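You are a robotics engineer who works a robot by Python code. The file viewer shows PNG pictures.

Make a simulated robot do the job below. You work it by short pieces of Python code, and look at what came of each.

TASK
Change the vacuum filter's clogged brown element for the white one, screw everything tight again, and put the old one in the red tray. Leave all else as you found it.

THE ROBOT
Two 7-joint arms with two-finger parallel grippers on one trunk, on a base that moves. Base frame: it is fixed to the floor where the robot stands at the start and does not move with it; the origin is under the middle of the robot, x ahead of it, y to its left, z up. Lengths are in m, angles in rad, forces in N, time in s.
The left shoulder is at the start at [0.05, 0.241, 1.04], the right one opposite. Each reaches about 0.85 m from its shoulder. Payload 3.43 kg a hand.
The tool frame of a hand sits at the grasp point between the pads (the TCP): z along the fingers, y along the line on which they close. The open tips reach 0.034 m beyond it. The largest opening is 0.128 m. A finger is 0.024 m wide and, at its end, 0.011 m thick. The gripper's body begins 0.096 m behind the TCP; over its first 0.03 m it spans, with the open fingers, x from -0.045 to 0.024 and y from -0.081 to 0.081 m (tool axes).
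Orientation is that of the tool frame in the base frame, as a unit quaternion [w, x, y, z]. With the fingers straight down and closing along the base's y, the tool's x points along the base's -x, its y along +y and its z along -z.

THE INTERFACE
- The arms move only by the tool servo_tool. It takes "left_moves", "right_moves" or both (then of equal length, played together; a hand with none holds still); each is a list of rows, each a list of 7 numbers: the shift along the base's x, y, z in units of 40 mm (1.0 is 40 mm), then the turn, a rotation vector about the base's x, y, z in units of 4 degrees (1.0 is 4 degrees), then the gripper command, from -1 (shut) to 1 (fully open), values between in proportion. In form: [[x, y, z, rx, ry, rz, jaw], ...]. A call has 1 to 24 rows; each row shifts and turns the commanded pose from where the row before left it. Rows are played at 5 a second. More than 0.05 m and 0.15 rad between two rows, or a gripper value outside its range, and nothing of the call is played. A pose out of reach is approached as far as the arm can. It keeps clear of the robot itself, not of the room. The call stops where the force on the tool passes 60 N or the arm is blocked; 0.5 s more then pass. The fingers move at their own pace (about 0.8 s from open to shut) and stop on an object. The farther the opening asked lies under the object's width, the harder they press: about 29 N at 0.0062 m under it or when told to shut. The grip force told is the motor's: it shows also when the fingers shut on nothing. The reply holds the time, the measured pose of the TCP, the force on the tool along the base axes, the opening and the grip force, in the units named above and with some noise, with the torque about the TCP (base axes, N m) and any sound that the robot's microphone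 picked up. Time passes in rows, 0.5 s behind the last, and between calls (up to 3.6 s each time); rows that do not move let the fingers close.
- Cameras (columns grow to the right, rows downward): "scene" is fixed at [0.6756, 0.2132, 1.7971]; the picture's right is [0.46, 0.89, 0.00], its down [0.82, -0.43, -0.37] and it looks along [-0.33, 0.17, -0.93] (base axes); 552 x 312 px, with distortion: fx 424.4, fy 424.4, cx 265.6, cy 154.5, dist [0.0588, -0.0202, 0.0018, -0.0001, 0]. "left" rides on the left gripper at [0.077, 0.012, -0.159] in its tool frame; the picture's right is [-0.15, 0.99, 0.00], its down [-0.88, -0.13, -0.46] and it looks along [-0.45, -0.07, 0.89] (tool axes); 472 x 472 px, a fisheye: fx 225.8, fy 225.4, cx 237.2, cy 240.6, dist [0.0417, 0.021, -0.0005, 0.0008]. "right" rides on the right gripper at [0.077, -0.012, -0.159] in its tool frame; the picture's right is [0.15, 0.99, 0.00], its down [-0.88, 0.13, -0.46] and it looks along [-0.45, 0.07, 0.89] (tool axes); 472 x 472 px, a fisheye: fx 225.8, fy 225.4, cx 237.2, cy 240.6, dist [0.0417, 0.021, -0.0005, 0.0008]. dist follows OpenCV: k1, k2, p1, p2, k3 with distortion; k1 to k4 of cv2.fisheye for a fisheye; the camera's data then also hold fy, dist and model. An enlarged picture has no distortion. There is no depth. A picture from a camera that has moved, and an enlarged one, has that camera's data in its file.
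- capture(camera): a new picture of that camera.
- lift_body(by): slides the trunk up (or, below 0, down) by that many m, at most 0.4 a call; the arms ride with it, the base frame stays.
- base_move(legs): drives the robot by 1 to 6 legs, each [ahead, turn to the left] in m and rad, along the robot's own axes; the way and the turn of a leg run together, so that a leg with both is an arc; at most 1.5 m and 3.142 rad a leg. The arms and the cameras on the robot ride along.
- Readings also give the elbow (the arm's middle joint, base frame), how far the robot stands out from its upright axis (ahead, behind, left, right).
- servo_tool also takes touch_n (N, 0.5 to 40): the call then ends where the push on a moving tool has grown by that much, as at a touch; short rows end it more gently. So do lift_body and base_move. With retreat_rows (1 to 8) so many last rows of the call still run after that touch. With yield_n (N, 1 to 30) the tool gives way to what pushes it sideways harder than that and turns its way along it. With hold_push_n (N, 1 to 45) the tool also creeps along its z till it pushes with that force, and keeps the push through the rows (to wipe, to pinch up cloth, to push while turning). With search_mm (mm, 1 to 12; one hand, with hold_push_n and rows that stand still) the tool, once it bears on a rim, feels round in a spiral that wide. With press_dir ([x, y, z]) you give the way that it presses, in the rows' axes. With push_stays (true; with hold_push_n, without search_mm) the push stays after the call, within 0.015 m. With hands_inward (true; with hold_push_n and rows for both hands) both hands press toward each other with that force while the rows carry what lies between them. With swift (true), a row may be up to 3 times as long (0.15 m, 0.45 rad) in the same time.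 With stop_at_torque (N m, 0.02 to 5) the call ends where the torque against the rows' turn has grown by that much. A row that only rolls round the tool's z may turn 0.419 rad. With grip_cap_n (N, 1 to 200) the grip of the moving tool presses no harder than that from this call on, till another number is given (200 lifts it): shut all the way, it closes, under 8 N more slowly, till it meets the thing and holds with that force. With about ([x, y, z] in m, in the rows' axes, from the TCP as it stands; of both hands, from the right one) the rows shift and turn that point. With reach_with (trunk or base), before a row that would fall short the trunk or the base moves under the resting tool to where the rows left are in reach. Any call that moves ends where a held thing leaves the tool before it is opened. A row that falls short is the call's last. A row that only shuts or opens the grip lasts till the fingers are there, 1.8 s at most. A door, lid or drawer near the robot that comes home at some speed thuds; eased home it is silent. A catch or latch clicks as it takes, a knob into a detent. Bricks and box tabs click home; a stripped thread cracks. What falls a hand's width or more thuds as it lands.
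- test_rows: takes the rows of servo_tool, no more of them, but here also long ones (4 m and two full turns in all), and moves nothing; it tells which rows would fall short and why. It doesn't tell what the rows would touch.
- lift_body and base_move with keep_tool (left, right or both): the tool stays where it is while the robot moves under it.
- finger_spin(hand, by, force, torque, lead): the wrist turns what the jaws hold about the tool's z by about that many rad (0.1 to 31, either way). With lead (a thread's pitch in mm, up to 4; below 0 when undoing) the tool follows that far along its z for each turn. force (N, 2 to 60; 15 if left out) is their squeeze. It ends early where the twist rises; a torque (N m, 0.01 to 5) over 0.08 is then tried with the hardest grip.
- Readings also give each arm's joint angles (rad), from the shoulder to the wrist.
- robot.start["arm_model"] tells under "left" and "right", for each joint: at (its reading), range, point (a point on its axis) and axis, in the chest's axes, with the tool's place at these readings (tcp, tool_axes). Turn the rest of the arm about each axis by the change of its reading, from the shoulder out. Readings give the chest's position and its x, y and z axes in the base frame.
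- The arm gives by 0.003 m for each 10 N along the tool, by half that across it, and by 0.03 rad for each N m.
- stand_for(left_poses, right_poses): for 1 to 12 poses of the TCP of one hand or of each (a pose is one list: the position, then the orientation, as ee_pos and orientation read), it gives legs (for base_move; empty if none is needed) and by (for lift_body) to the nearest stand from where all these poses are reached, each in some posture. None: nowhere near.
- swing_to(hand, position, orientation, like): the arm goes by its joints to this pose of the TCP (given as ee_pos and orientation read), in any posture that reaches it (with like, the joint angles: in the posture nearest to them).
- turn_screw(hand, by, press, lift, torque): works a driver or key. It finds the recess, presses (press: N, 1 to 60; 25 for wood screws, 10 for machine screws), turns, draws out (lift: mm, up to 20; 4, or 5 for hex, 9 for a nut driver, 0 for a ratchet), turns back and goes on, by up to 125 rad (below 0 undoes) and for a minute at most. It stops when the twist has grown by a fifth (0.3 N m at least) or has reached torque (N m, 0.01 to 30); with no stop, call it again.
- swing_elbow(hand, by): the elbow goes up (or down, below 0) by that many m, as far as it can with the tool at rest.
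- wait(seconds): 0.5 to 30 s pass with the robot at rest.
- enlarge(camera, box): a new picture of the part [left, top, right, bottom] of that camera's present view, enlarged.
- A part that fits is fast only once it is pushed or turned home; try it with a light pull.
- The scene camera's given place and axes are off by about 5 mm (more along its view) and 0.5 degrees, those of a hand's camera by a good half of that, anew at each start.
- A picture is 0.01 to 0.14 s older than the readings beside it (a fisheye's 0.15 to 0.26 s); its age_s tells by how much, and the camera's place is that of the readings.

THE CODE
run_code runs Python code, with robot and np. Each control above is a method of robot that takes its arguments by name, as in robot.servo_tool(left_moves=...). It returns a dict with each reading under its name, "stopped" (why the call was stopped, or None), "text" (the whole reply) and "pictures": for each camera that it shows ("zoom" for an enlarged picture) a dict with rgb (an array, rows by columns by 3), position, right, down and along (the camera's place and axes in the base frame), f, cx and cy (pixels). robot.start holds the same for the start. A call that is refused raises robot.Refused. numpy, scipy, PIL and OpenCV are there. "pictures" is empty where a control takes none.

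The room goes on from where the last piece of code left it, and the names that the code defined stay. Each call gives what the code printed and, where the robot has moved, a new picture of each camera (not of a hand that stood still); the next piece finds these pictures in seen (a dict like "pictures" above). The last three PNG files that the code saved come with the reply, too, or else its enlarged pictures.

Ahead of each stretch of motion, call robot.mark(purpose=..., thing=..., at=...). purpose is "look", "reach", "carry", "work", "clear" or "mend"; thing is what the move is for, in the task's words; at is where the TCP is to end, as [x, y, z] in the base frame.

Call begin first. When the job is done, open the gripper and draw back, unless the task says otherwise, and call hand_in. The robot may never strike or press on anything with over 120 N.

Request:
begin()

```text
The code runs in /workdir/runs/start0.
clock: 0.0
left_ee_pos: [0.2389, 0.3698, 1.1366]
left_orientation: [0.0, 0.0, 1.0, -0.001]
left_contact_force: [0.0, -0.8, -0.4]
left_wrist_torque: [-0.04, 0.0, 0.01]
left_grip_width: 0.128
left_gripper_force: 0.1
left_joint angles: [0.384, 2.276, 0.314, 1.831, 2.489, -1.981, 0.44]
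left_elbow: [-0.011, 0.4707, 1.236]
right_ee_pos: [0.367, 0.0663, 1.0959]
right_orientation: [0.001, 0.0, 1.0, 0.0]
right_contact_force: [-0.4, -0.1, 0.3]
right_wrist_torque: [0.0, -0.01, 0.0]
right_grip_width: 0.1278
right_gripper_force: 0.1
right_joint angles: [2.089, -0.082, -1.227, 1.176, -1.166, 2.011, -1.7]
right_elbow: [0.314, -0.1943, 1.1976]
trunk travel left (down, up): [-0.211, 0.19]
robot x, y, heading: [-0.0012, -0.0004, -0.0]
stands out: [0.412, 0.28, 0.546, 0.296]
chest position: [0.0007, 0.0003, 1.0391]
chest axes: [[1.0, 0.0, 0.0], [0.0, 1.0, 0.0], [0.0, 0.0, 1.0]]
at 0 s; pictures: scene, right, left
```

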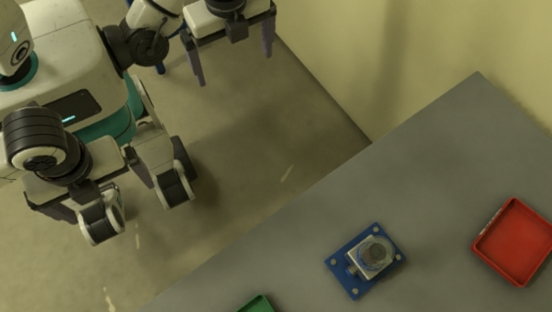

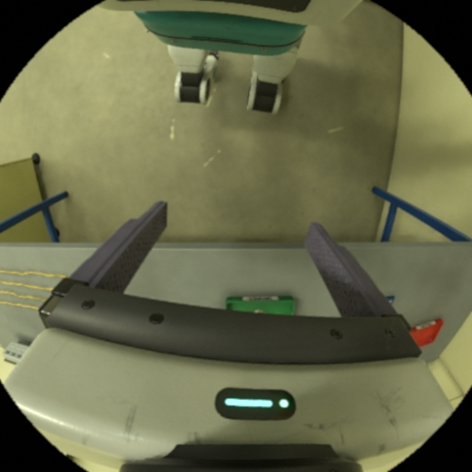

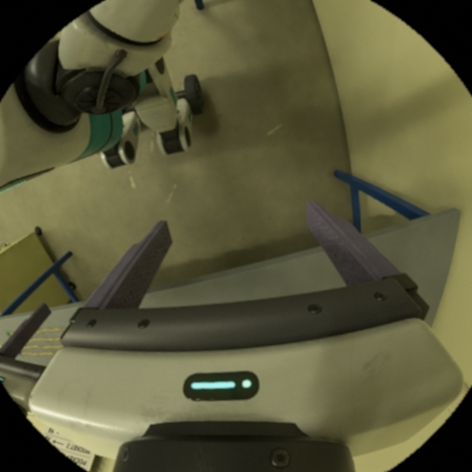

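```python
from PIL import Image
import json
print(robot.start.keys())
print(robot.start['text'])
print(robot.start['arm_model'])
for k,p in robot.start['pictures'].items():
    print(k,{a:b for a,b in p.items() if a!='rgb'})
r=robot.enlarge(camera='scene',box=[315,210,420,310])
print(r['text'])
z=r['pictures']['zoom']; print({a:b for a,b in z.items() if a!='rgb'}, z['rgb'].shape)
```

```text
dict_keys(['stopped', 'text', 'clock', 'left_ee_pos', 'left_orientation', 'left_contact_force', 'left_wrist_torque', 'left_grip_width', 'left_gripper_force', 'left_joint angles', 'left_elbow', 'right_ee_pos', 'right_orientation', 'right_contact_force', 'right_wrist_torque', 'right_grip_width', 'right_gripper_force', 'right_joint angles', 'right_elbow', 'trunk travel left (down, up)', 'robot x, y, heading', 'stands out', 'chest position', 'chest axes', 'pictures', 'arm_model'])
clock: 0.0
left_ee_pos: [0.2389, 0.3698, 1.1366]
left_orientation: [0.0, 0.0, 1.0, -0.001]
left_contact_force: [0.0, -0.8, -0.4]
left_wrist_torque: [-0.04, 0.0, 0.01]
left_grip_width: 0.128
left_gripper_force: 0.1
left_joint angles: [0.384, 2.276, 0.314, 1.831, 2.489, -1.981, 0.44]
left_elbow: [-0.011, 0.4707, 1.236]
right_ee_pos: [0.367, 0.0663, 1.0959]
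right_orientation: [0.001, 0.0, 1.0, 0.0]
right_contact_force: [-0.4, -0.1, 0.3]
right_wrist_torque: [0.0, -0.01, 0.0]
right_grip_width: 0.1278
right_gripper_force: 0.1
right_joint angles: [2.089, -0.082, -1.227, 1.176, -1.166, 2.011, -1.7]
right_elbow: [0.314, -0.1943, 1.1976]
trunk travel left (down, up): [-0.211, 0.19]
robot x, y, heading: [-0.0012, -0.0004, -0.0]
stands out: [0.412, 0.28, 0.546, 0.296]
chest position: [0.0007, 0.0003, 1.0391]
chest axes: [[1.0, 0.0, 0.0], [0.0, 1.0, 0.0], [0.0, 0.0, 1.0]]
{'left': {'at': [0.3831, 2.27573, 0.31381, 1.83137, 2.48971, -1.98095, 0.4393], 'range': [[-1.15192, 2.96706], [-0.40143, 2.56563], [-2.56563, 2.56563], [0.03491, 2.51327], [-2.86234, 2.86234], [-2.00713, 2.00713], [-3.00197, 3.00197]], 'point': [[0.05, 0.1768, 0.0], [0.05, 0.2412, 0.0], [0.0275, 0.312, 0.0559], [-0.0092, 0.4733, 0.1978], [0.0699, 0.4495, 0.2507], [0.2392, 0.3701, 0.3322], [0.2392, 0.37, 0.2772]], 'axis': [[0.0, -1.0, 0.0], [0.9275, 0.0, 0.3738], [0.2422, -0.7616, -0.601], [0.5571, 0.6164, -0.5565], [-0.8299, 0.3895, -0.3994], [-0.425, -0.9052, 0.0003], [-0.0004, 0.0006, 1.0]], 'slides': [False, False, False, False, False, False, False], 'tcp': [0.2393, 0.3699, 0.0962], 'tool_axes': [[-1.0, -0.0003, -0.0004], [-0.0003, 1.0, -0.0006], [0.0004, -0.0006, -1.0]]}, 'right': {'at': [2.08864, -0.08238, -1.22627, 1.17583, -1.16518, 2.00992, -1.7003], 'range': [[-1.15192, 2.96706], [-0.40143, 2.56563], [-2.56563, 2.56563], [0.03491, 2.51327], [-2.86234, 2.86234], [-2.00713, 2.00713], [-3.00197, 3.00197]], 'point': [[0.05, -0.1767, 0.0], [0.05, -0.2411, 0.0], [0.1305, -0.2335, 0.0459], [0.3138, -0.1969, 0.158], [0.3428, -0.1164, 0.206], [0.3666, 0.0667, 0.2927], [0.3666, 0.0667, 0.2377]], 'axis': [[0.0, -1.0, 0.0], [0.4949, 0.0, -0.8689], [0.866, 0.0822, 0.4933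], [-0.4417, -0.3365, 0.8316], [0.1168, 0.8975, 0.4252], [-0.9916, 0.1291, -0.0001], [0.0001, 0.0, -1.0]], 'slides': [False, False, False, False, False, False, False], 'tcp': [0.3666, 0.0667, 0.0567], 'tool_axes': [[-1.0, -0.0002, -0.0001], [-0.0002, 1.0, 0.0], [0.0001, 0.0, -1.0]]}}
scene {'position': array([0.6756, 0.2132, 1.7971]), 'right': array([0.4593, 0.8883, 0.    ]), 'down': array([ 0.8244, -0.4262, -0.3725]), 'along': array([-0.3309,  0.1711, -0.928 ]), 'f': 424.4, 'cx': 265.6, 'cy': 154.5, 'fy': 424.4, 'dist': array([ 0.0588, -0.0202,  0.0018, -0.0001,  0.    ]), 'model': 'radial', 'age_s': 0.086}
right {'position': array([0.2891, 0.0558, 1.2564]), 'right': array([-1.485e-01,  9.889e-01, -5.000e-04]), 'down': array([0.8801, 0.1323, 0.456 ]), 'along': array([ 0.451 ,  0.0673, -0.89  ]), 'f': 225.8, 'cx': 237.2, 'cy': 240.6, 'fy': 225.4, 'dist': array([ 0.0417,  0.021 , -0.0005,  0.0008]), 'model': 'fisheye', 'age_s': 0.24}
left {'position': array([0.1612, 0.3808, 1.2956]), 'right': array([ 1.467e-01,  9.892e-01, -9.000e-04]), 'down': array([ 0.8804, -0.1302,  0.4562]), 'along': array([ 0.4511, -0.0677, -0.8899]), 'f': 225.8, 'cx': 237.2, 'cy': 240.6, 'fy': 225.4, 'dist': array([ 0.0417,  0.021 , -0.0005,  0.0008]), 'model': 'fisheye', 'age_s': 0.194}
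3.18 times; it has an f, cx and cy of its own
{'position': array([0.6756, 0.2132, 1.7971]), 'right': array([0.4593, 0.8883, 0.    ]), 'down': array([ 0.8244, -0.4262, -0.3725]), 'along': array([-0.3309,  0.1711, -0.928 ]), 'f': 1348.1, 'cx': -45.0, 'cy': -174.5, 'age_s': 0.086} (315, 552, 3)
at 0 s; pictures: 002_zoom.png
```

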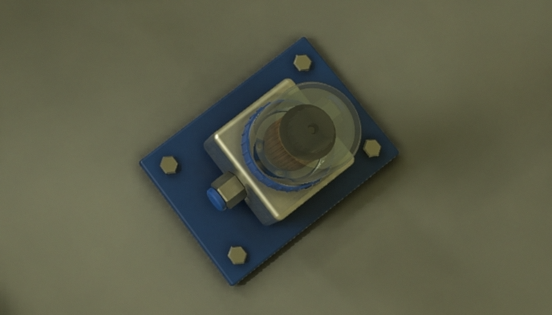

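```python
def zoom(cam,box,name=None,scale=2):
    r=robot.enlarge(camera=cam,box=box)
    z=r['pictures']['zoom']
    if name:
        im=Image.fromarray(z['rgb']); im=im.resize((im.width*scale,im.height*scale),Image.LANCZOS); im.save(name)
    return z
z1=zoom('scene',[330,231,422,283],'a.png')
z2=zoom('scene',[180,230,330,312],'b.png')
z3=zoom('right',[200,260,320,340],'c.png')
```

```text
at 0 s; pictures: a.png, b.png, c.png
```

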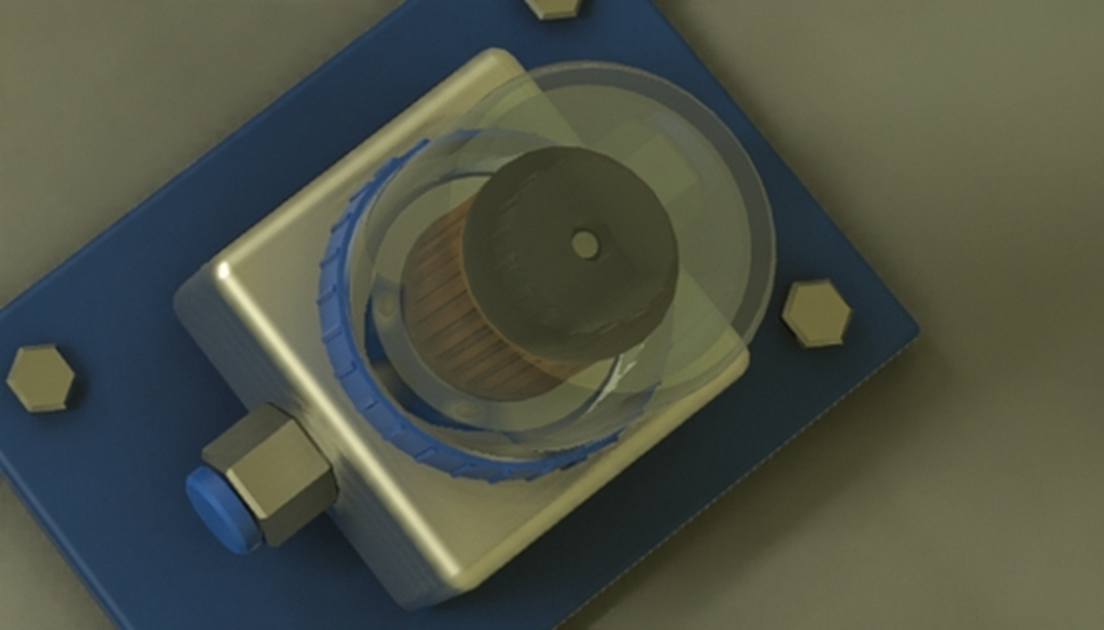

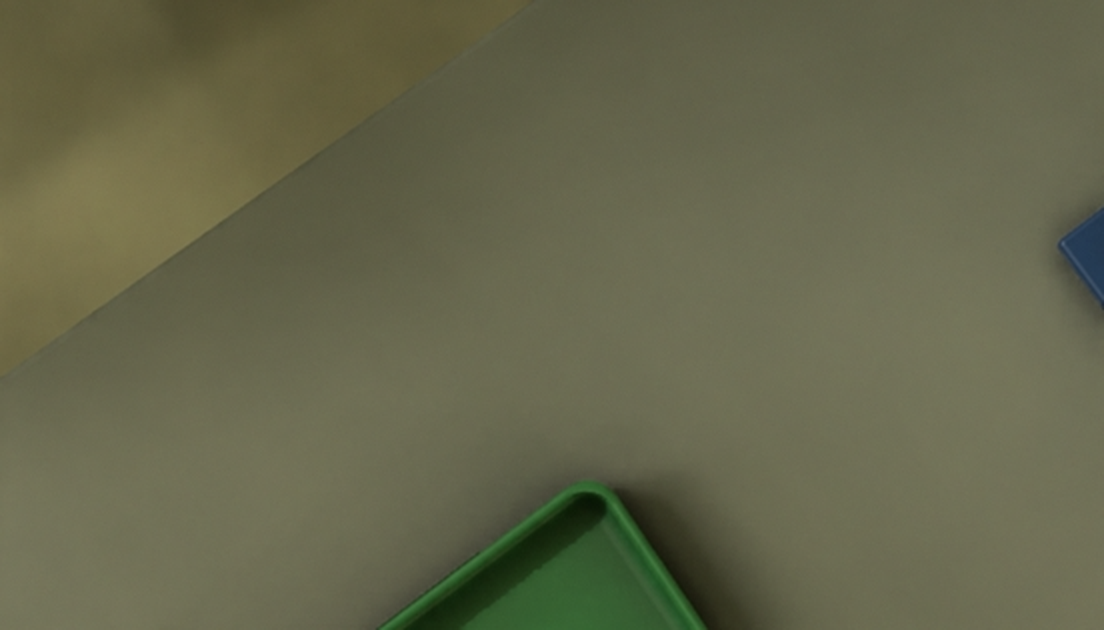

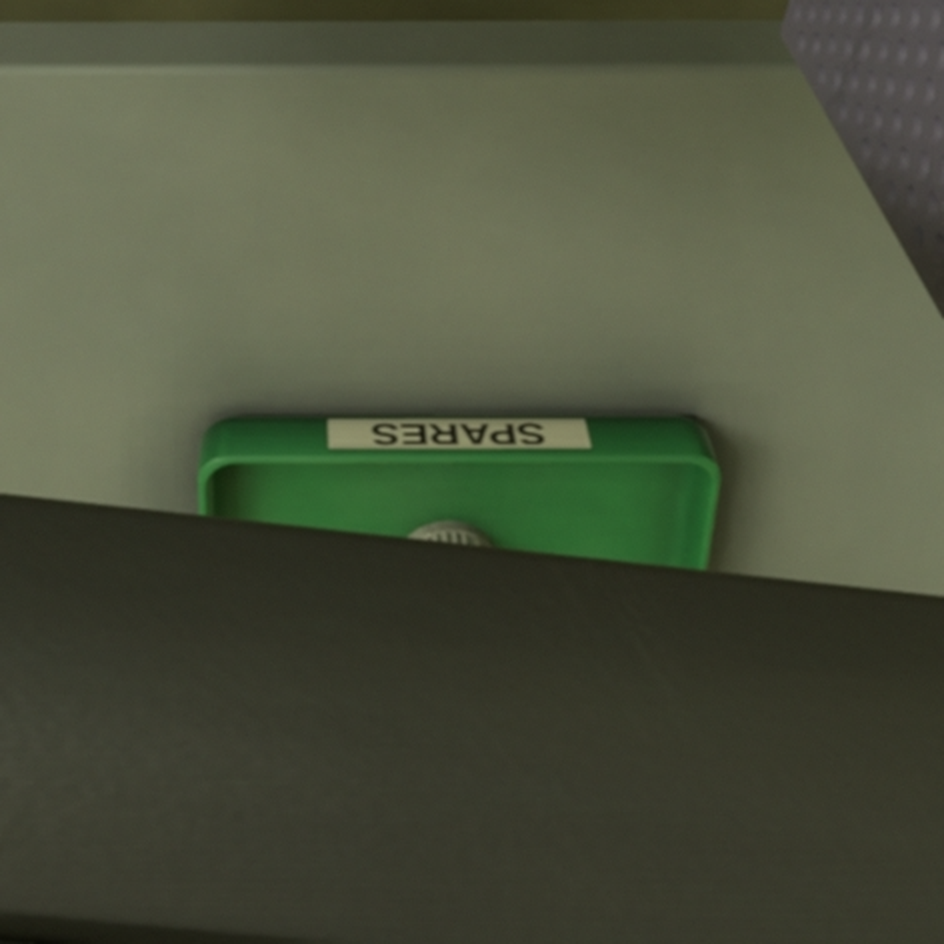

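```python
z4=zoom('right',[370,280,460,370],'a.png')
z5=zoom('scene',[440,180,552,300],'b.png')
z6=zoom('left',[20,390,120,472],'c.png')
```

```text
at 0 s; pictures: a.png, b.png, c.png
```

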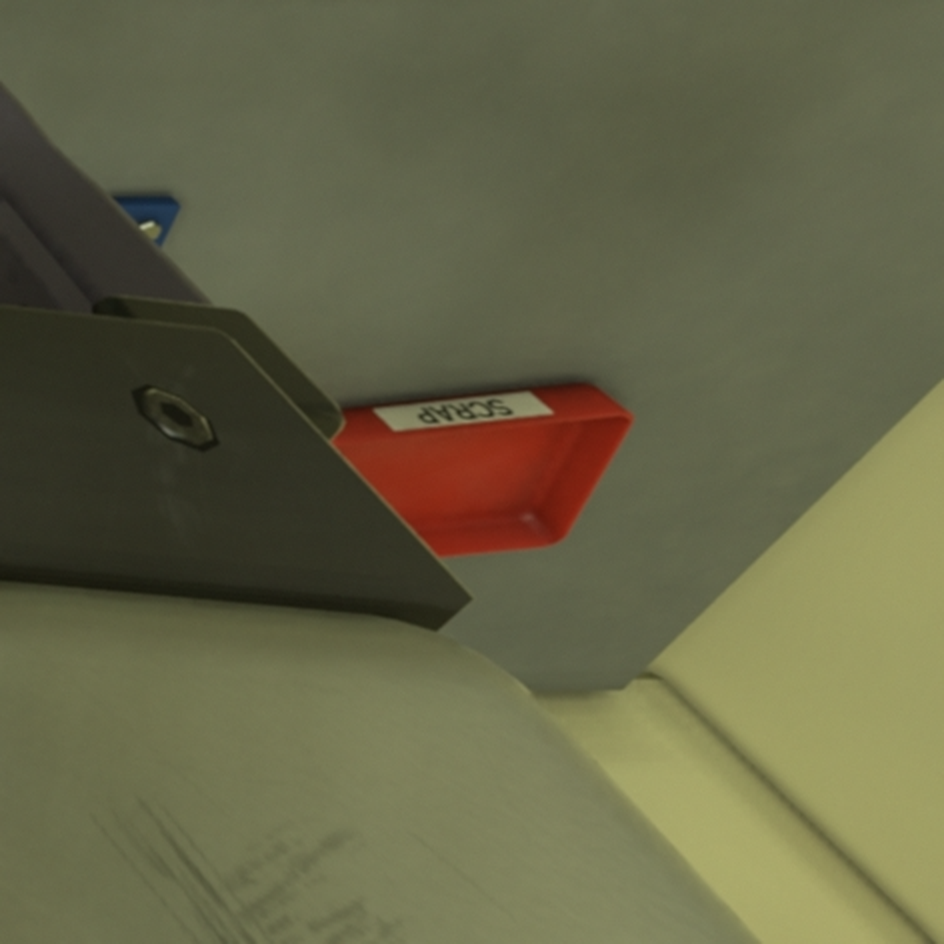

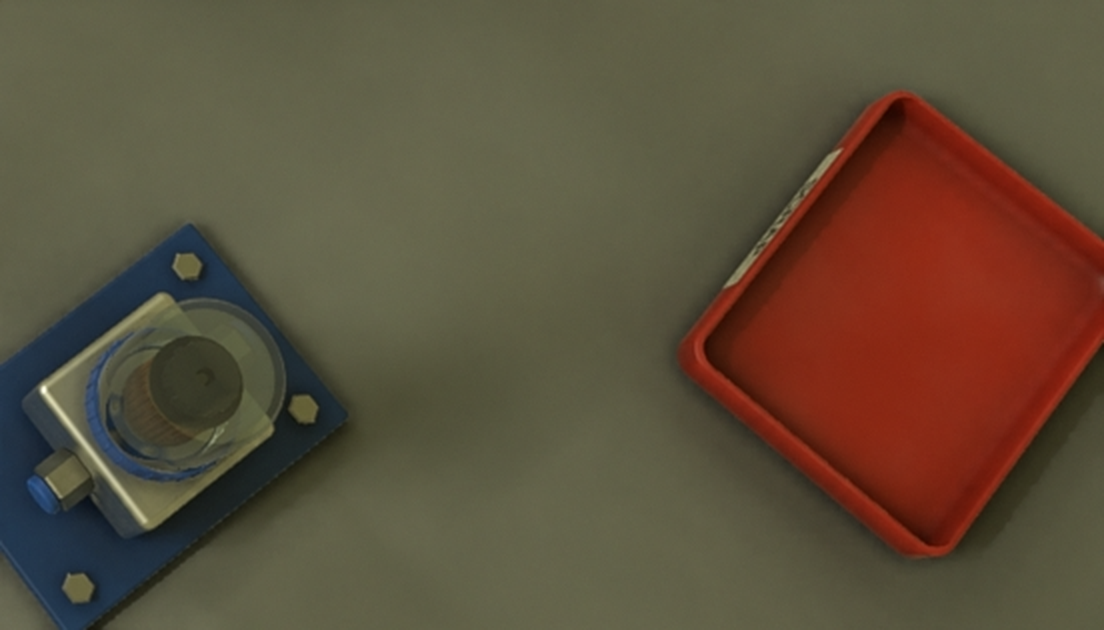

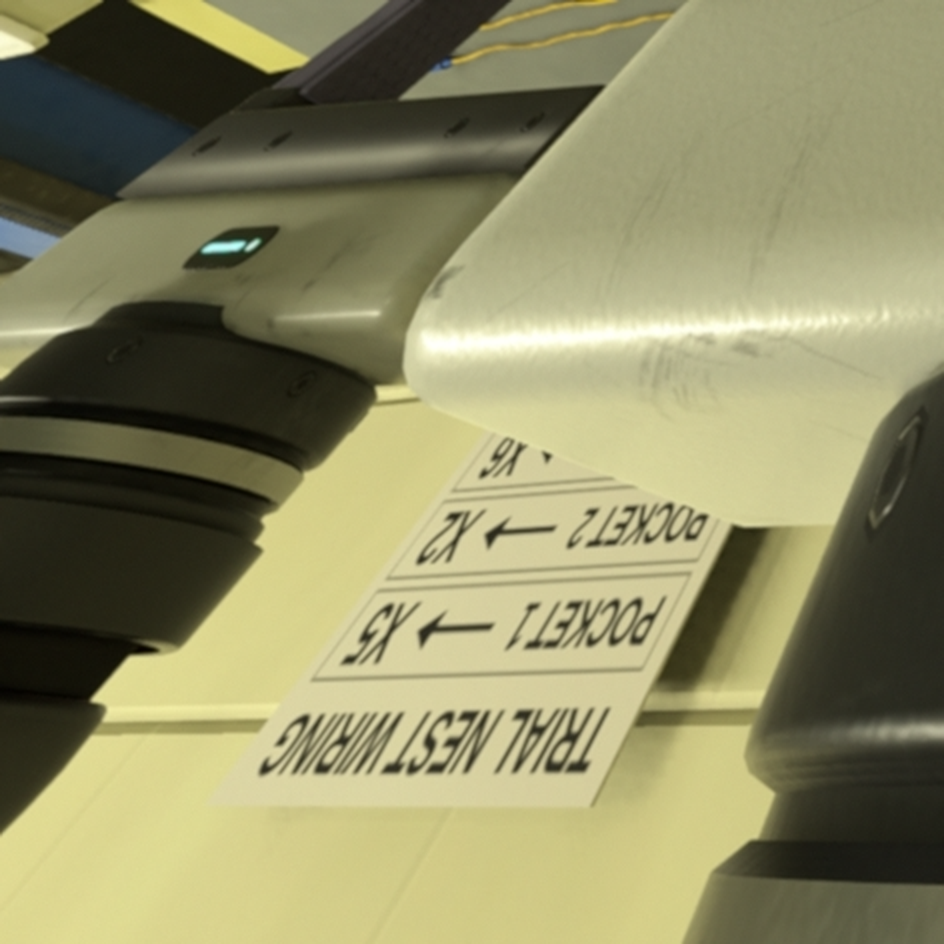

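```python
z7=zoom('right',[0,230,130,380],'a.png')
z8=zoom('scene',[420,40,540,110],'b.png')
z9=zoom('left',[330,150,472,290],'c.png')
```

```text
at 0 s; pictures: a.png, b.png, c.png
```

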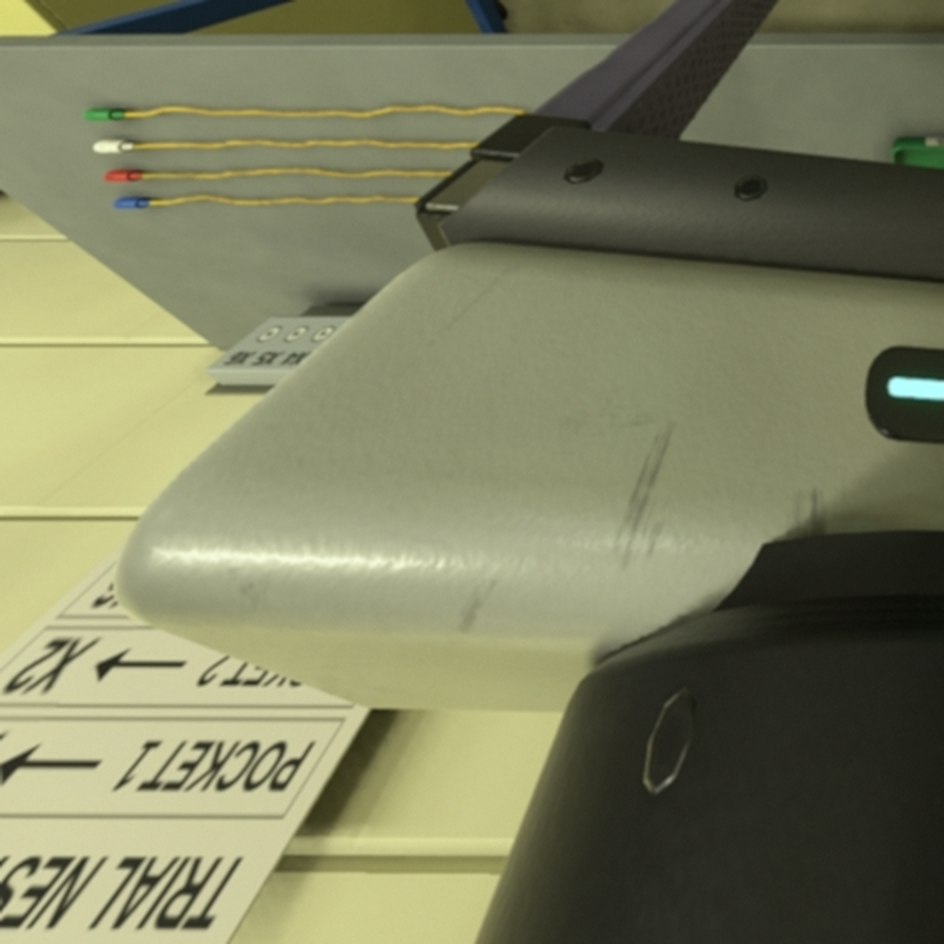

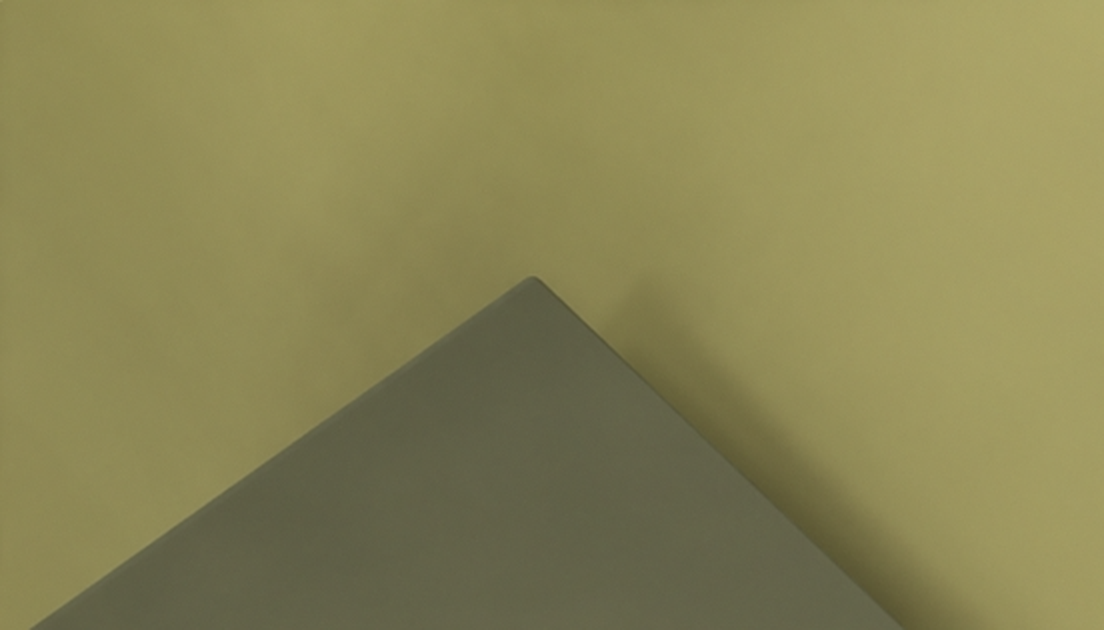

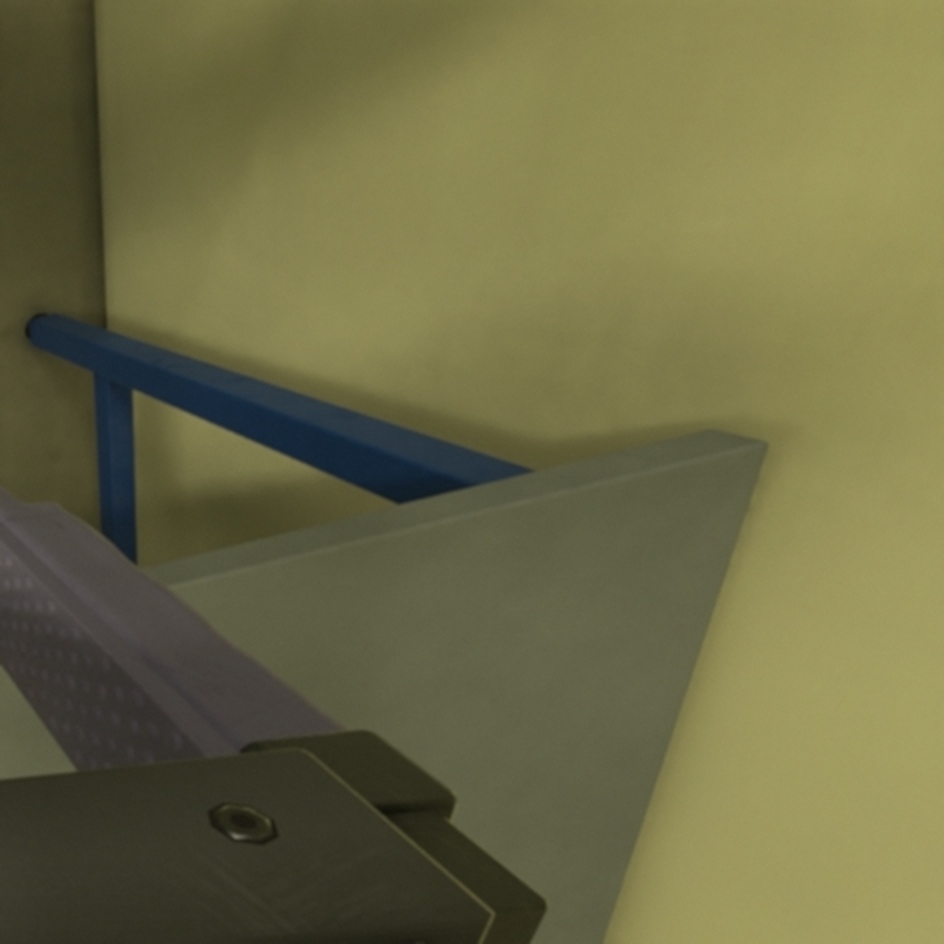

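```python
import cv2
from scipy.spatial.transform import Rotation as Rot
from scipy.optimize import least_squares
np.set_printoptions(precision=4,suppress=True,linewidth=160)
def camR(p): return np.array([p['right'],p['down'],p['along']],float)
def ray(p,u,v,s=1):
    # s = scale of the viewed picture
    u=(u+0.5)/s-0.5; v=(v+0.5)/s-0.5
    fy=p.get('fy',p['f'])
    K=np.array([[p['f'],0,p['cx']],[0,fy,p['cy']],[0,0,1.]])
    m=p.get('model')
    if m=='fisheye':
        x=cv2.fisheye.undistortPoints(np.array([[[u,v]]],float),K,np.array(p['dist'],float))[0,0]
    elif m=='radial':
        x=cv2.undistortPoints(np.array([[[u,v]]],float),K,np.array(p['dist'],float))[0,0]
    else: x=[(u-p['cx'])/p['f'],(v-p['cy'])/fy]
    d=camR(p).T@np.array([x[0],x[1],1.]); return np.array(p['position'],float),d/np.linalg.norm(d)
def proj(p,X,s=1):
    X=np.atleast_2d(np.array(X,float)); c=(X-p['position'])@camR(p).T
    fy=p.get('fy',p['f']); m=p.get('model')
    K=np.array([[p['f'],0,p['cx']],[0,fy,p['cy']],[0,0,1.]])
    if m=='fisheye':
        uv=cv2.fisheye.projectPoints(c.reshape(-1,1,3),np.zeros(3),np.zeros(3),K,np.array(p['dist'],float))[0].reshape(-1,2)
    elif m=='radial':
        uv=cv2.projectPoints(c.reshape(-1,1,3),np.zeros(3),np.zeros(3),K,np.array(p['dist'],float))[0].reshape(-1,2)
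    else: uv=np.stack([p['f']*c[:,0]/c[:,2]+p['cx'],fy*c[:,1]/c[:,2]+p['cy']],1)
    return (uv+0.5)*s-0.5
def onz(p,u,v,z,s=1):
    o,d=ray(p,u,v,s); return o+d*(z-o[2])/d[2]
def tri(*rays):
    A=np.zeros((3,3));b=np.zeros(3)
    for o,d in rays:
        M=np.eye(3)-np.outer(d,d);A+=M;b+=M@o
    X=np.linalg.solve(A,b)
    return X,[round(float(np.linalg.norm(np.cross(X-o,d))),4) for o,d in rays]
print('table corner',tri(ray(z8,533,276,2),ray(z9,767,444,2)))
print('green corner top',tri(ray(z2,590,483,2),ray(z3,716,462,2)))
print('red corner top',tri(ray(z5,905,93,2),ray(z4,632,414,2)))
print('plate corner',tri(ray(z5,190,224,2),ray(z4,181,205,2)))
```

```text
table corner (array([0.3828, 0.9734, 0.8573]), [0.0003, 0.0003])
green corner top (array([0.6149, 0.2339, 0.8807]), [0.0026, 0.0026])
red corner top (array([0.6861, 0.8256, 0.8809]), [0.0054, 0.0054])
plate corner (array([0.5951, 0.5311, 0.8665]), [0.0038, 0.0038])
at 0 s; pictures: none, as the robot has not moved
```

```python
zt=0.857
for n,(u,v) in dict(c1=(305,37),c2=(139,162),c3=(233,287),c4=(398,153)).items(): print(n,onz(z,u,v,0.866))
for n,(u,v) in dict(b1=(302,62),b2=(169,165),b3=(237,256),b4=(372,148)).items(): print(n,onz(z,u,v,0.871))
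for n,(u,v) in dict(r1=(905,93),r2=(692,352),r3=(940,556)).items(): print(n,onz(z5,u,v,0.881,2))
print('green',onz(z3,200,465,0.881,2),onz(z3,716,462,0.881,2),onz(z3,450,520,0.86,2))
print('edge',onz(z2,0,378,zt,2),onz(z2,535,0,zt,2),onz(z3,0,68,zt,2),onz(z3,780,66,zt,2))
for h in (0.90,0.91,0.92):
    print(h,[onz(z1,u,v,h,2) for u,v in ((218,268),(497,48),(750,362),(462,592))])
for h in (0.96,0.98,1.0,1.02): print(h,'stud',onz(z1,585,244,h,2),'bowl',onz(z1,600,235,h,2))
```

```text
c1 [0.5979 0.5293 0.866 ]
c2 [0.6187 0.3828 0.866 ]
c3 [0.7162 0.397  0.866 ]
c4 [0.6942 0.5418 0.866 ]
b1 [0.6122 0.5162 0.871 ]
b2 [0.6299 0.3988 0.871 ]
b3 [0.7008 0.4085 0.871 ]
b4 [0.6832 0.5263 0.871 ]
r1 [0.6901 0.8213 0.881 ]
r2 [0.7362 0.6746 0.881 ]
r3 [0.8443 0.7117 0.881 ]
green [0.6381 0.0816 0.881 ] [0.6136 0.2361 0.881 ] [0.6689 0.1669 0.86  ]
edge [0.5105 0.0937 0.857 ] [0.4831 0.2805 0.857 ] [0.5229 0.0092 0.857 ] [0.4896 0.2263 0.857 ]
0.9 [array([0.6291, 0.4294, 0.9   ]), array([0.6191, 0.4925, 0.9   ]), array([0.6844, 0.5018, 0.9   ]), array([0.6939, 0.4378, 0.9   ])]
0.91 [array([0.6296, 0.427 , 0.91  ]), array([0.6197, 0.4894, 0.91  ]), array([0.6843, 0.4986, 0.91  ]), array([0.6936, 0.4353, 0.91  ])]
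0.92 [array([0.6302, 0.4246, 0.92  ]), array([0.6203, 0.4863, 0.92  ]), array([0.6842, 0.4954, 0.92  ]), array([0.6934, 0.4328, 0.92  ])]
0.96 stud [0.6561 0.4693 0.96  ] bowl [0.656  0.4722 0.96  ]
0.98 stud [0.6565 0.4632 0.98  ] bowl [0.6564 0.4661 0.98  ]
1.0 stud [0.657  0.4571 1.    ] bowl [0.6569 0.4599 1.    ]
1.02 stud [0.6575 0.451  1.02  ] bowl [0.6574 0.4537 1.02  ]
at 0 s; pictures: none, as the robot has not moved
```

```python
P0=robot.start['pictures']
th=np.radians(8.3); A=np.array([np.cos(th),np.sin(th),0]); L=np.array([-np.sin(th),np.cos(th),0]); Z=np.array([0,0,1.])
F=np.array([0.6565,0.4625,0])
def tf(X): d=np.array(X)-F; return np.array([d@A,d@L,d[2]])
print('wall',tf(onz(P0['scene'],277,34,0)),tf(onz(P0['scene'],372,142,0)),tf(onz(z9,97,0,0,2)),tf(onz(z9,105,320,0,2)))
print('leg',tf(onz(z9,40,330,0,2)))
print('wheels',onz(P0['scene'],180,205,0.08),onz(P0['scene'],108,243,0.08))
print('waist',[onz(P0['right'],225,53,h) for h in (0.7,0.8,0.85)])
print('chest',[onz(P0['right'],230,18,h) for h in (0.9,0.95,1.0)],[onz(P0['scene'],95,122,h) for h in (0.9,0.95,1.0)])
def qdown(yaw):
    R=Rot.from_euler('z',yaw)*Rot.from_quat([0,1,0,0]); x,y,z_,w=R.as_quat(); return [w,x,y,z_]
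def pose(p,yaw): return [float(a) for a in p]+[float(a) for a in qdown(yaw)]
lp=[pose([0.6565,0.4625,0.96],th),pose([0.6565,0.4625,1.09],th),pose([0.76,0.76,0.90],th),pose([0.686,0.17,0.90],th-0.6),pose([0.686,0.17,1.0],th-0.6)]
rp=[pose([0.6565,0.4625,0.99],th+0.6),pose([0.6565,0.4625,1.06],th+0.6)]
print(robot.stand_for(left_poses=lp,right_poses=rp)['text'])
```

```text
wall [-1.1108  0.6068  0.    ] [-0.3686  0.6051  0.    ] [-0.5288  0.6088  0.    ] [-0.113   0.6018  0.    ]
leg [-0.1266  0.5055  0.    ]
wheels [0.1006 0.1109 0.08  ] [ 0.1119 -0.2022  0.08  ]
waist [array([0.1044, 0.    , 0.7   ]), array([0.1376, 0.01  , 0.8   ]), array([0.1542, 0.0151, 0.85  ])]
chest [array([0.1141, 0.0189, 0.9   ]), array([0.1386, 0.0241, 0.95  ]), array([0.1632, 0.0292, 1.    ])] [array([0.1005, 0.0633, 0.9   ]), array([0.1326, 0.0716, 0.95  ]), array([0.1646, 0.08  , 1.    ])]
legs: None
by: None
at 0 s; pictures: scene
```

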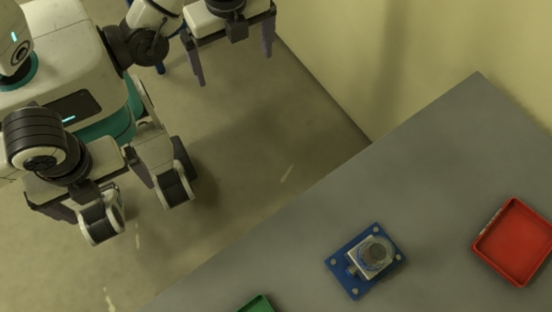

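```python
AM=robot.start['arm_model']
def rotm(ax,a):
    ax=np.array(ax,float);ax/=np.linalg.norm(ax)
    K=np.array([[0,-ax[2],ax[1]],[ax[2],0,-ax[0]],[-ax[1],ax[0],0]])
    return np.eye(3)+np.sin(a)*K+(1-np.cos(a))*K@K
def fk(h,q):
    m=AM[h];R=np.eye(3);t=np.zeros(3);pts=[];axs=[]
    for i in range(7):
        p=np.array(m['point'][i]);pts.append(R@p+t);axs.append(R@np.array(m['axis'][i]))
        Ri=rotm(m['axis'][i],q[i]-m['at'][i]); t=R@(p-Ri@p)+t; R=R@Ri
    return R@np.array(m['tcp'])+t, R@np.array(m['tool_axes']).T, np.array(pts), np.array(axs)
for h in ('left','right'):
    p,R,pts,axs=fk(h,[0,0,0,0.035,0,0,0]); print(h,p,'\n',R,'\n',pts,np.linalg.norm(pts[5]-pts[1]))
    print([round(float(np.linalg.norm(fk(h,[0,0,0,e,0,0,0])[2][5]-pts[1])),3) for e in (0.2,0.4,0.6,0.8,1.0,1.5,2.0,2.5)])
def ik(h,p,Rt,q0,base,w=0.02):
    bx,by,bh,cz=base; Rb=rotm([0,0,1],bh); pc=Rb.T@(np.array(p)-[bx,by,cz]); Rc=Rb.T@Rt
    rg=np.array(AM[h]['range']); q0=np.clip(q0,rg[:,0]+1e-3,rg[:,1]-1e-3)
    def f(q):
        pp,RR,_,_=fk(h,q)
        return np.r_[(pp-pc)*10,Rot.from_matrix(RR@Rc.T).as_rotvec()*3,w*(q-q0)]
    s=least_squares(f,q0,bounds=(rg[:,0],rg[:,1]))
    r=f(s.x); el=Rb@fk(h,s.x)[2][3]+[bx,by,cz]
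    return s.x,np.linalg.norm(r[:3])/10,np.linalg.norm(r[3:6])/3,el
def Rdown(yaw): return rotm([0,0,1],yaw)@np.diag([-1.,1,-1])
for l in (lp[:2],lp[:3],[lp[0],lp[3]],lp):
    print(robot.stand_for(left_poses=l,right_poses=rp)['text'])
print(robot.stand_for(left_poses=lp)['text'])
```

```text
left [ 0.0689  0.2413 -0.8464] 
 [[-0.9994  0.0001  0.0349]
 [ 0.0001  1.      0.    ]
 [-0.0349  0.     -0.9994]] 
 [[ 0.05    0.1768  0.    ]
 [ 0.05    0.2412  0.    ]
 [ 0.05    0.2412 -0.093 ]
 [ 0.07    0.2412 -0.31  ]
 [ 0.0535  0.2413 -0.4067]
 [ 0.0606  0.2414 -0.6105]
 [ 0.0626  0.2413 -0.6655]] 0.6106322607502223
[0.611, 0.606, 0.595, 0.577, 0.554, 0.474, 0.363, 0.23]
right [ 0.0688 -0.2412 -0.8464] 
 [[-0.9994 -0.0004  0.0351]
 [-0.0004  1.     -0.    ]
 [-0.0351 -0.     -0.9994]] 
 [[ 0.05   -0.1767  0.    ]
 [ 0.05   -0.2411  0.    ]
 [ 0.05   -0.2412 -0.093 ]
 [ 0.07   -0.2411 -0.31  ]
 [ 0.0534 -0.2411 -0.4067]
 [ 0.0606 -0.2412 -0.6106]
 [ 0.0625 -0.2412 -0.6655]] 0.6106551538714238
[0.611, 0.606, 0.595, 0.577, 0.555, 0.474, 0.363, 0.23]
legs: [[0.0, 0.464], [0.3354, 0.0], [0.0, 0.059]]
by: 0.1
legs: [[0.0, 1.25], [0.4743, 0.0], [0.0, -1.25]]
by: 0.1
legs: None
by: None
legs: None
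by: None
legs: [[0.0, 0.927], [0.375, 0.0], [0.0, -1.45]]
by: 0.0
at 0 s; pictures: scene
```

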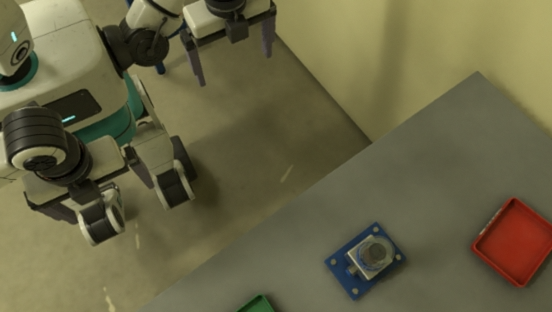

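```python
for h in ('left','right'): print(h,'\n',fk(h,[0,0,0,0.035,0,0,0])[3].round(2))
def W(a,l,z): return F+a*A+l*L+z*Z
qR=np.array([1.6,0.5,-1.2,1.2,-1.0,1.5,-1.0])
qL=np.array([1.6,0.5,-1.2,1.2,-1.0,1.5,-1.0])
for a,l,hd,cz in [(-0.44,-0.03,th,1.19),(-0.44,-0.07,th,1.19),(-0.44,-0.1,th+0.15,1.19),(-0.44,-0.1,th+0.15,1.14)]:
    b=W(a,l,0);base=(b[0],b[1],hd,cz);print('base',np.round(base,3))
    for h,n,p,yaw in [('left','filt',W(0,0,0.95),th-0.3),('left','filtup',W(0,0,1.08),th-0.3),('left','red',W(0.14,0.27,0.90),th),('left','bowlset',W(-0.06,0.2,0.90),th-0.3),('right','filt',W(0,0,0.96),th+0.5),('right','filtup',W(0,0,1.06),th+0.5),('right','green',W(-0.013,-0.294,0.91),th+0.5)]:
        q,e1,e2,el=ik(h,p,Rdown(yaw),qL if h=='left' else qR,base)
        print(' ',h,n,q.round(2),round(e1,4),round(e2,3),tf(el).round(2))
```

```text
left 
 [[ 0.   -1.    0.  ]
 [ 1.    0.    0.  ]
 [-0.   -0.    1.  ]
 [ 0.   -1.   -0.  ]
 [-0.03 -0.    1.  ]
 [-0.   -1.   -0.  ]
 [-0.03 -0.    1.  ]]
right 
 [[ 0.   -1.    0.  ]
 [-1.    0.    0.  ]
 [-0.   -0.   -1.  ]
 [ 0.   -1.    0.  ]
 [ 0.04 -0.   -1.  ]
 [ 0.   -1.    0.  ]
 [ 0.04 -0.   -1.  ]]
base [0.225 0.369 0.145 1.19 ]
  left filt [ 1.59  0.31 -1.61  1.65 -1.55  1.54 -2.1 ] 0.0 0.0 [-0.09  0.29  1.2 ]
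  left filtup [ 1.76  0.28 -1.42  1.56 -1.38  1.78 -2.13] 0.0 0.0 [-0.09  0.28  1.25]
  left red [ 1.5   0.67 -1.63  1.13 -1.58  1.46 -2.67] 0.0 0.0 [-0.13  0.39  1.17]
  left bowlset [ 1.44  1.   -1.6   2.11 -1.71  1.48 -2.32] 0.0 0.0 [-0.21  0.46  1.16]
  right filt [ 1.62  0.12 -1.61  1.49 -1.52  1.54 -2.27] 0.0 0.0 [-0.08 -0.29  1.2 ]
  right filtup [ 1.75  0.11 -1.47  1.43 -1.41  1.72 -2.3 ] 0.0 0.0 [-0.09 -0.28  1.25]
  right green [ 1.46  1.   -1.58  1.93 -1.66  1.5  -2.71] 0.0 0.0 [-0.21 -0.52  1.17]
base [0.231 0.33  0.145 1.19 ]
  left filt [ 1.58  0.43 -1.6   1.73 -1.56  1.55 -2.14] 0.0 0.0 [-0.1   0.28  1.19]
  left filtup [ 1.75  0.4  -1.4   1.65 -1.38  1.8  -2.16] 0.0 0.0 [-0.1   0.27  1.25]
  left red [ 1.49  0.72 -1.62  1.09 -1.58  1.46 -2.77] 0.0 0.0 [-0.14  0.36  1.17]
  left bowlset [ 1.41  1.12 -1.57  2.11 -1.71  1.48 -2.44] 0.0 0.0 [-0.24  0.44  1.17]
  right filt [ 1.63 -0.01 -1.62  1.36 -1.51  1.53 -2.28] 0.0 0.0 [-0.08 -0.29  1.21]
  right filtup [ 1.77 -0.02 -1.48  1.3  -1.4   1.7  -2.3 ] 0.0 0.0 [-0.09 -0.28  1.25]
  right green [ 1.48  0.9  -1.6   1.93 -1.66  1.5  -2.6 ] 0.0 0.0 [-0.18 -0.54  1.17]
base [0.236 0.3   0.295 1.19 ]
  left filt [ 1.59  0.31 -1.61  1.61 -1.55  1.54 -2.29] 0.0 0.0 [-0.14  0.27  1.2 ]
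  left filtup [ 1.76  0.28 -1.42  1.53 -1.39  1.78 -2.31] 0.0 0.0 [-0.14  0.26  1.25]
  left red [ 1.51  0.43 -1.65  0.75 -1.54  1.46 -2.98] 0.0001 0.0 [-0.16  0.3   1.17]
  left bowlset [ 1.46  0.95 -1.61  1.95 -1.68  1.47 -2.58] 0.0 0.0 [-0.27  0.41  1.17]
  right filt [ 1.62  0.1  -1.61  1.44 -1.52  1.54 -2.16] 0.0 0.0 [-0.05 -0.3   1.2 ]
  right filtup [ 1.76  0.09 -1.48  1.38 -1.4   1.71 -2.18] 0.0 0.0 [-0.05 -0.29  1.25]
  right green [ 1.44  1.05 -1.57  2.07 -1.68  1.5  -2.47] 0.0 0.0 [-0.15 -0.56  1.17]
base [0.236 0.3   0.295 1.14 ]
  left filt [ 1.66  0.31 -1.53  1.6  -1.49  1.63 -2.29] 0.0 0.0 [-0.14  0.26  1.17]
  left filtup [ 1.83  0.25 -1.36  1.45 -1.34  1.87 -2.33] 0.0 0.0 [-0.14  0.25  1.22]
  left red [ 1.58  0.45 -1.63  0.77 -1.53  1.54 -2.96] 0.0001 0.0 [-0.16  0.3   1.14]
  left bowlset [ 1.51  0.96 -1.51  1.97 -1.6   1.59 -2.58] 0.0 0.0 [-0.27  0.41  1.13]
  right filt [ 1.69  0.1  -1.54  1.42 -1.46  1.63 -2.17] 0.0 0.0 [-0.05 -0.3   1.18]
  right filtup [ 1.84  0.06 -1.42  1.3  -1.35  1.8  -2.21] 0.0 0.0 [-0.06 -0.29  1.22]
  right green [ 1.5   1.05 -1.46  2.08 -1.58  1.63 -2.47] 0.0 0.0 [-0.15 -0.56  1.13]
at 0 s; pictures: none, as the robot has not moved
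```

```python
q0=np.array(robot.start['left_joint angles'])
base=(0,0,0,1.19)
for tgt,seed in [([0.36,0.31,1.12],[1.8,0.9,-1.4,2.0,1.74,-1.8,1.0]),([0.36,0.31,1.12],[1.5,1.1,-1.0,2.0,1.9,-1.9,0.6])]:
    q,e1,e2,el=ik('left',tgt,Rdown(0),np.array(seed),base); print(q.round(2),e1,e2,el)
    for s in np.linspace(0,1,6):
        p,R,pts,_=fk('left',q0+(q-q0)*s); print('  ',(p+[0,0,1.19]).round(3),R[:,2].round(2),(pts[3]+[0,0,1.19]).round(3))
print('blue legs behind',onz(P0['scene'],160,70,0),onz(P0['scene'],195,72,0),onz(P0['left'],198,5,0))
print('trolley right',onz(P0['right'],36,158,0),onz(P0['right'],66,195,0))
```

```text
[ 1.87  1.17 -1.34  2.02  1.91 -1.96  0.93] 5.386389744380551e-06 7.913982441017341e-06 [0.1812 0.5192 1.2348]
   [0.239 0.37  1.287] [ 0.  0. -1.] [-0.009  0.473  1.388]
   [0.237 0.418 1.238] [ 0.05 -0.16 -0.99] [-0.025  0.516  1.315]
   [0.257 0.424 1.182] [ 0.04 -0.28 -0.96] [-0.001  0.542  1.247]
   [0.294 0.395 1.14 ] [-0.   -0.31 -0.95] [0.054 0.551 1.205]
   [0.331 0.349 1.121] [-0.04 -0.22 -0.98] [0.122 0.543 1.201]
   [0.36 0.31 1.12] [ 0.  0. -1.] [0.181 0.519 1.235]
[ 1.76  1.16 -1.21  2.02  1.89 -2.01  0.95] 1.2192095688430882e-05 5.085965004487364e-05 [0.1876 0.5177 1.2234]
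   [0.239 0.37  1.287] [ 0.  0. -1.] [-0.009  0.473  1.388]
   [0.237 0.417 1.239] [ 0.04 -0.15 -0.99] [-0.022  0.516  1.316]
   [0.257 0.424 1.184] [ 0.03 -0.26 -0.96] [0.002 0.542 1.249]
   [0.292 0.398 1.142] [-0.01 -0.29 -0.96] [0.056 0.551 1.205]
   [0.329 0.354 1.121] [-0.04 -0.2  -0.98] [0.124 0.543 1.196]
   [0.36 0.31 1.12] [ 0. -0. -1.] [0.188 0.518 1.223]
blue legs behind [-0.6038  0.2883  0.    ] [-0.5149  0.4367  0.    ] [-0.5988  0.283  -0.    ]
trolley right [ 0.5065 -1.2877  0.    ] [ 0.7552 -1.042   0.    ]
at 0 s; pictures: none, as the robot has not moved
```

```python
last={}
def keep(r,show=True):
    global last
    last=r
    if show: print(r['text'])
    return r
robot.mark(purpose='reach',thing='vacuum filter',at=[0.585,0.448,1.256])
keep(robot.lift_body(by=0.16))
cz=last['chest position'][2]
q,e1,e2,el=ik('left',[0.37,0.31,1.08],Rdown(0),np.array([1.7,1.0,-1.35,2.0,1.8,-1.8,1.0]),(0,0,0,cz)); print(q,el)
keep(robot.swing_to(hand='left',position=[0.37,0.31,1.08],orientation=qdown(0),like=[float(a) for a in q]))
```

```text
clock: 2.5
left_ee_pos: [0.2402, 0.3688, 1.2954]
left_orientation: [0.0, 0.0, 1.0, -0.001]
left_contact_force: [0.3, -0.7, 0.7]
left_wrist_torque: [-0.03, 0.04, 0.02]
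left_grip_width: 0.128
left_gripper_force: 0.1
left_joint angles: [0.382, 2.276, 0.314, 1.831, 2.489, -1.981, 0.44]
left_elbow: [-0.01, 0.4712, 1.3969]
right_ee_pos: [0.3669, 0.0664, 1.2555]
right_orientation: [0.001, 0.0, 1.0, 0.0]
right_contact_force: [-0.2, -0.6, 0.0]
right_wrist_torque: [0.01, 0.0, 0.01]
right_grip_width: 0.1278
right_gripper_force: 0.0
right_joint angles: [2.087, -0.08, -1.227, 1.176, -1.166, 2.009, -1.7]
right_elbow: [0.3141, -0.1987, 1.3589]
trunk travel left (down, up): [-0.371, 0.03]
robot x, y, heading: [-0.0012, -0.0004, -0.0]
stands out: [0.412, 0.28, 0.546, 0.296]
chest position: [-0.0013, 0.0006, 1.1989]
chest axes: [[1.0, 0.0, -0.0001], [0.0, 1.0, 0.0], [0.0001, 0.0, 1.0]]
[ 1.7182  1.1974 -1.3346  2.063   1.8026 -1.871   0.9072] [0.179  0.5228 1.2228]
clock: 5.7
left_ee_pos: [0.3714, 0.31, 1.0801]
left_orientation: [0.0, 0.0, 1.0, -0.001]
left_contact_force: [-0.2, 0.1, 0.0]
left_wrist_torque: [-0.01, -0.01, 0.03]
left_grip_width: 0.128
left_gripper_force: 0.1
left_joint angles: [1.714, 1.199, -1.333, 2.065, 1.799, -1.868, 0.908]
left_elbow: [0.178, 0.5248, 1.2247]
right_ee_pos: [0.3662, 0.0665, 1.2563]
right_orientation: [0.001, 0.0, 1.0, 0.0]
right_contact_force: [-0.7, 0.3, 0.2]
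right_wrist_torque: [0.0, 0.02, 0.01]
right_grip_width: 0.1278
right_gripper_force: 0.1
right_joint angles: [2.089, -0.08, -1.23, 1.18, -1.162, 2.007, -1.7]
right_elbow: [0.3125, -0.1961, 1.3573]
trunk travel left (down, up): [-0.371, 0.03]
robot x, y, heading: [-0.0012, -0.0004, -0.0]
stands out: [0.418, 0.28, 0.588, 0.296]
chest position: [0.0001, 0.0008, 1.2017]
chest axes: [[1.0, 0.0, -0.0001], [0.0, 1.0, 0.0001], [0.0001, -0.0001, 1.0]]
at 6 s; pictures: scene, right, left
```

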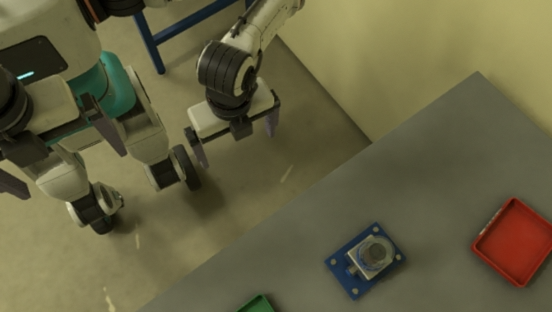

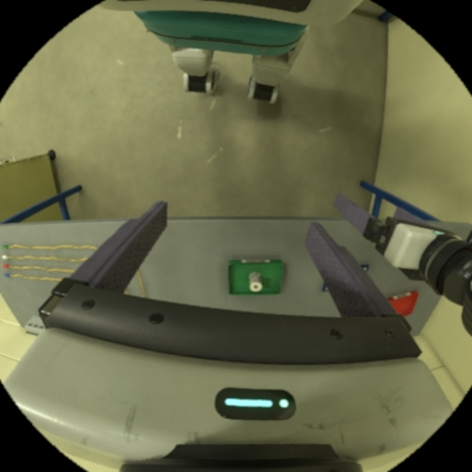

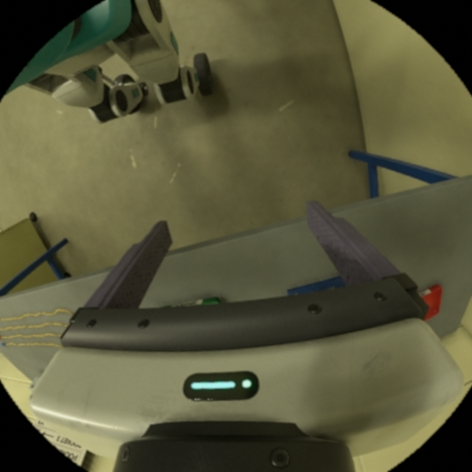

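```python
w0=zoom('right',[216,238,296,318],'a.png')
keep(robot.base_move(legs=[[0,0.958],[0.404,0],[0,-0.813]]))
```

```text
clock: 12.9
left_ee_pos: [0.546, 0.6984, 1.0798]
left_orientation: [0.0, -0.08, 0.997, -0.001]
left_contact_force: [-0.4, 0.6, 0.0]
left_wrist_torque: [-0.04, 0.03, -0.02]
left_grip_width: 0.128
left_gripper_force: 0.0
left_joint angles: [1.709, 1.201, -1.33, 2.065, 1.799, -1.868, 0.904]
left_elbow: [0.32, 0.8761, 1.2242]
right_ee_pos: [0.5799, 0.4577, 1.2573]
right_orientation: [0.0, -0.079, 0.997, 0.0]
right_contact_force: [0.0, 0.2, 0.5]
right_wrist_torque: [-0.01, 0.01, -0.01]
right_grip_width: 0.1278
right_gripper_force: 0.1
right_joint angles: [2.089, -0.082, -1.23, 1.176, -1.162, 2.007, -1.702]
right_elbow: [0.569, 0.1889, 1.359]
trunk travel left (down, up): [-0.372, 0.029]
robot x, y, heading: [0.2299, 0.3345, 0.158]
stands out: [0.418, 0.28, 0.589, 0.295]
chest position: [0.2298, 0.3341, 1.2014]
chest axes: [[0.9874, 0.1583, 0.0001], [-0.1583, 0.9874, -0.0003], [-0.0002, 0.0003, 1.0]]
at 13 s; pictures: scene, right, left, a.png
```

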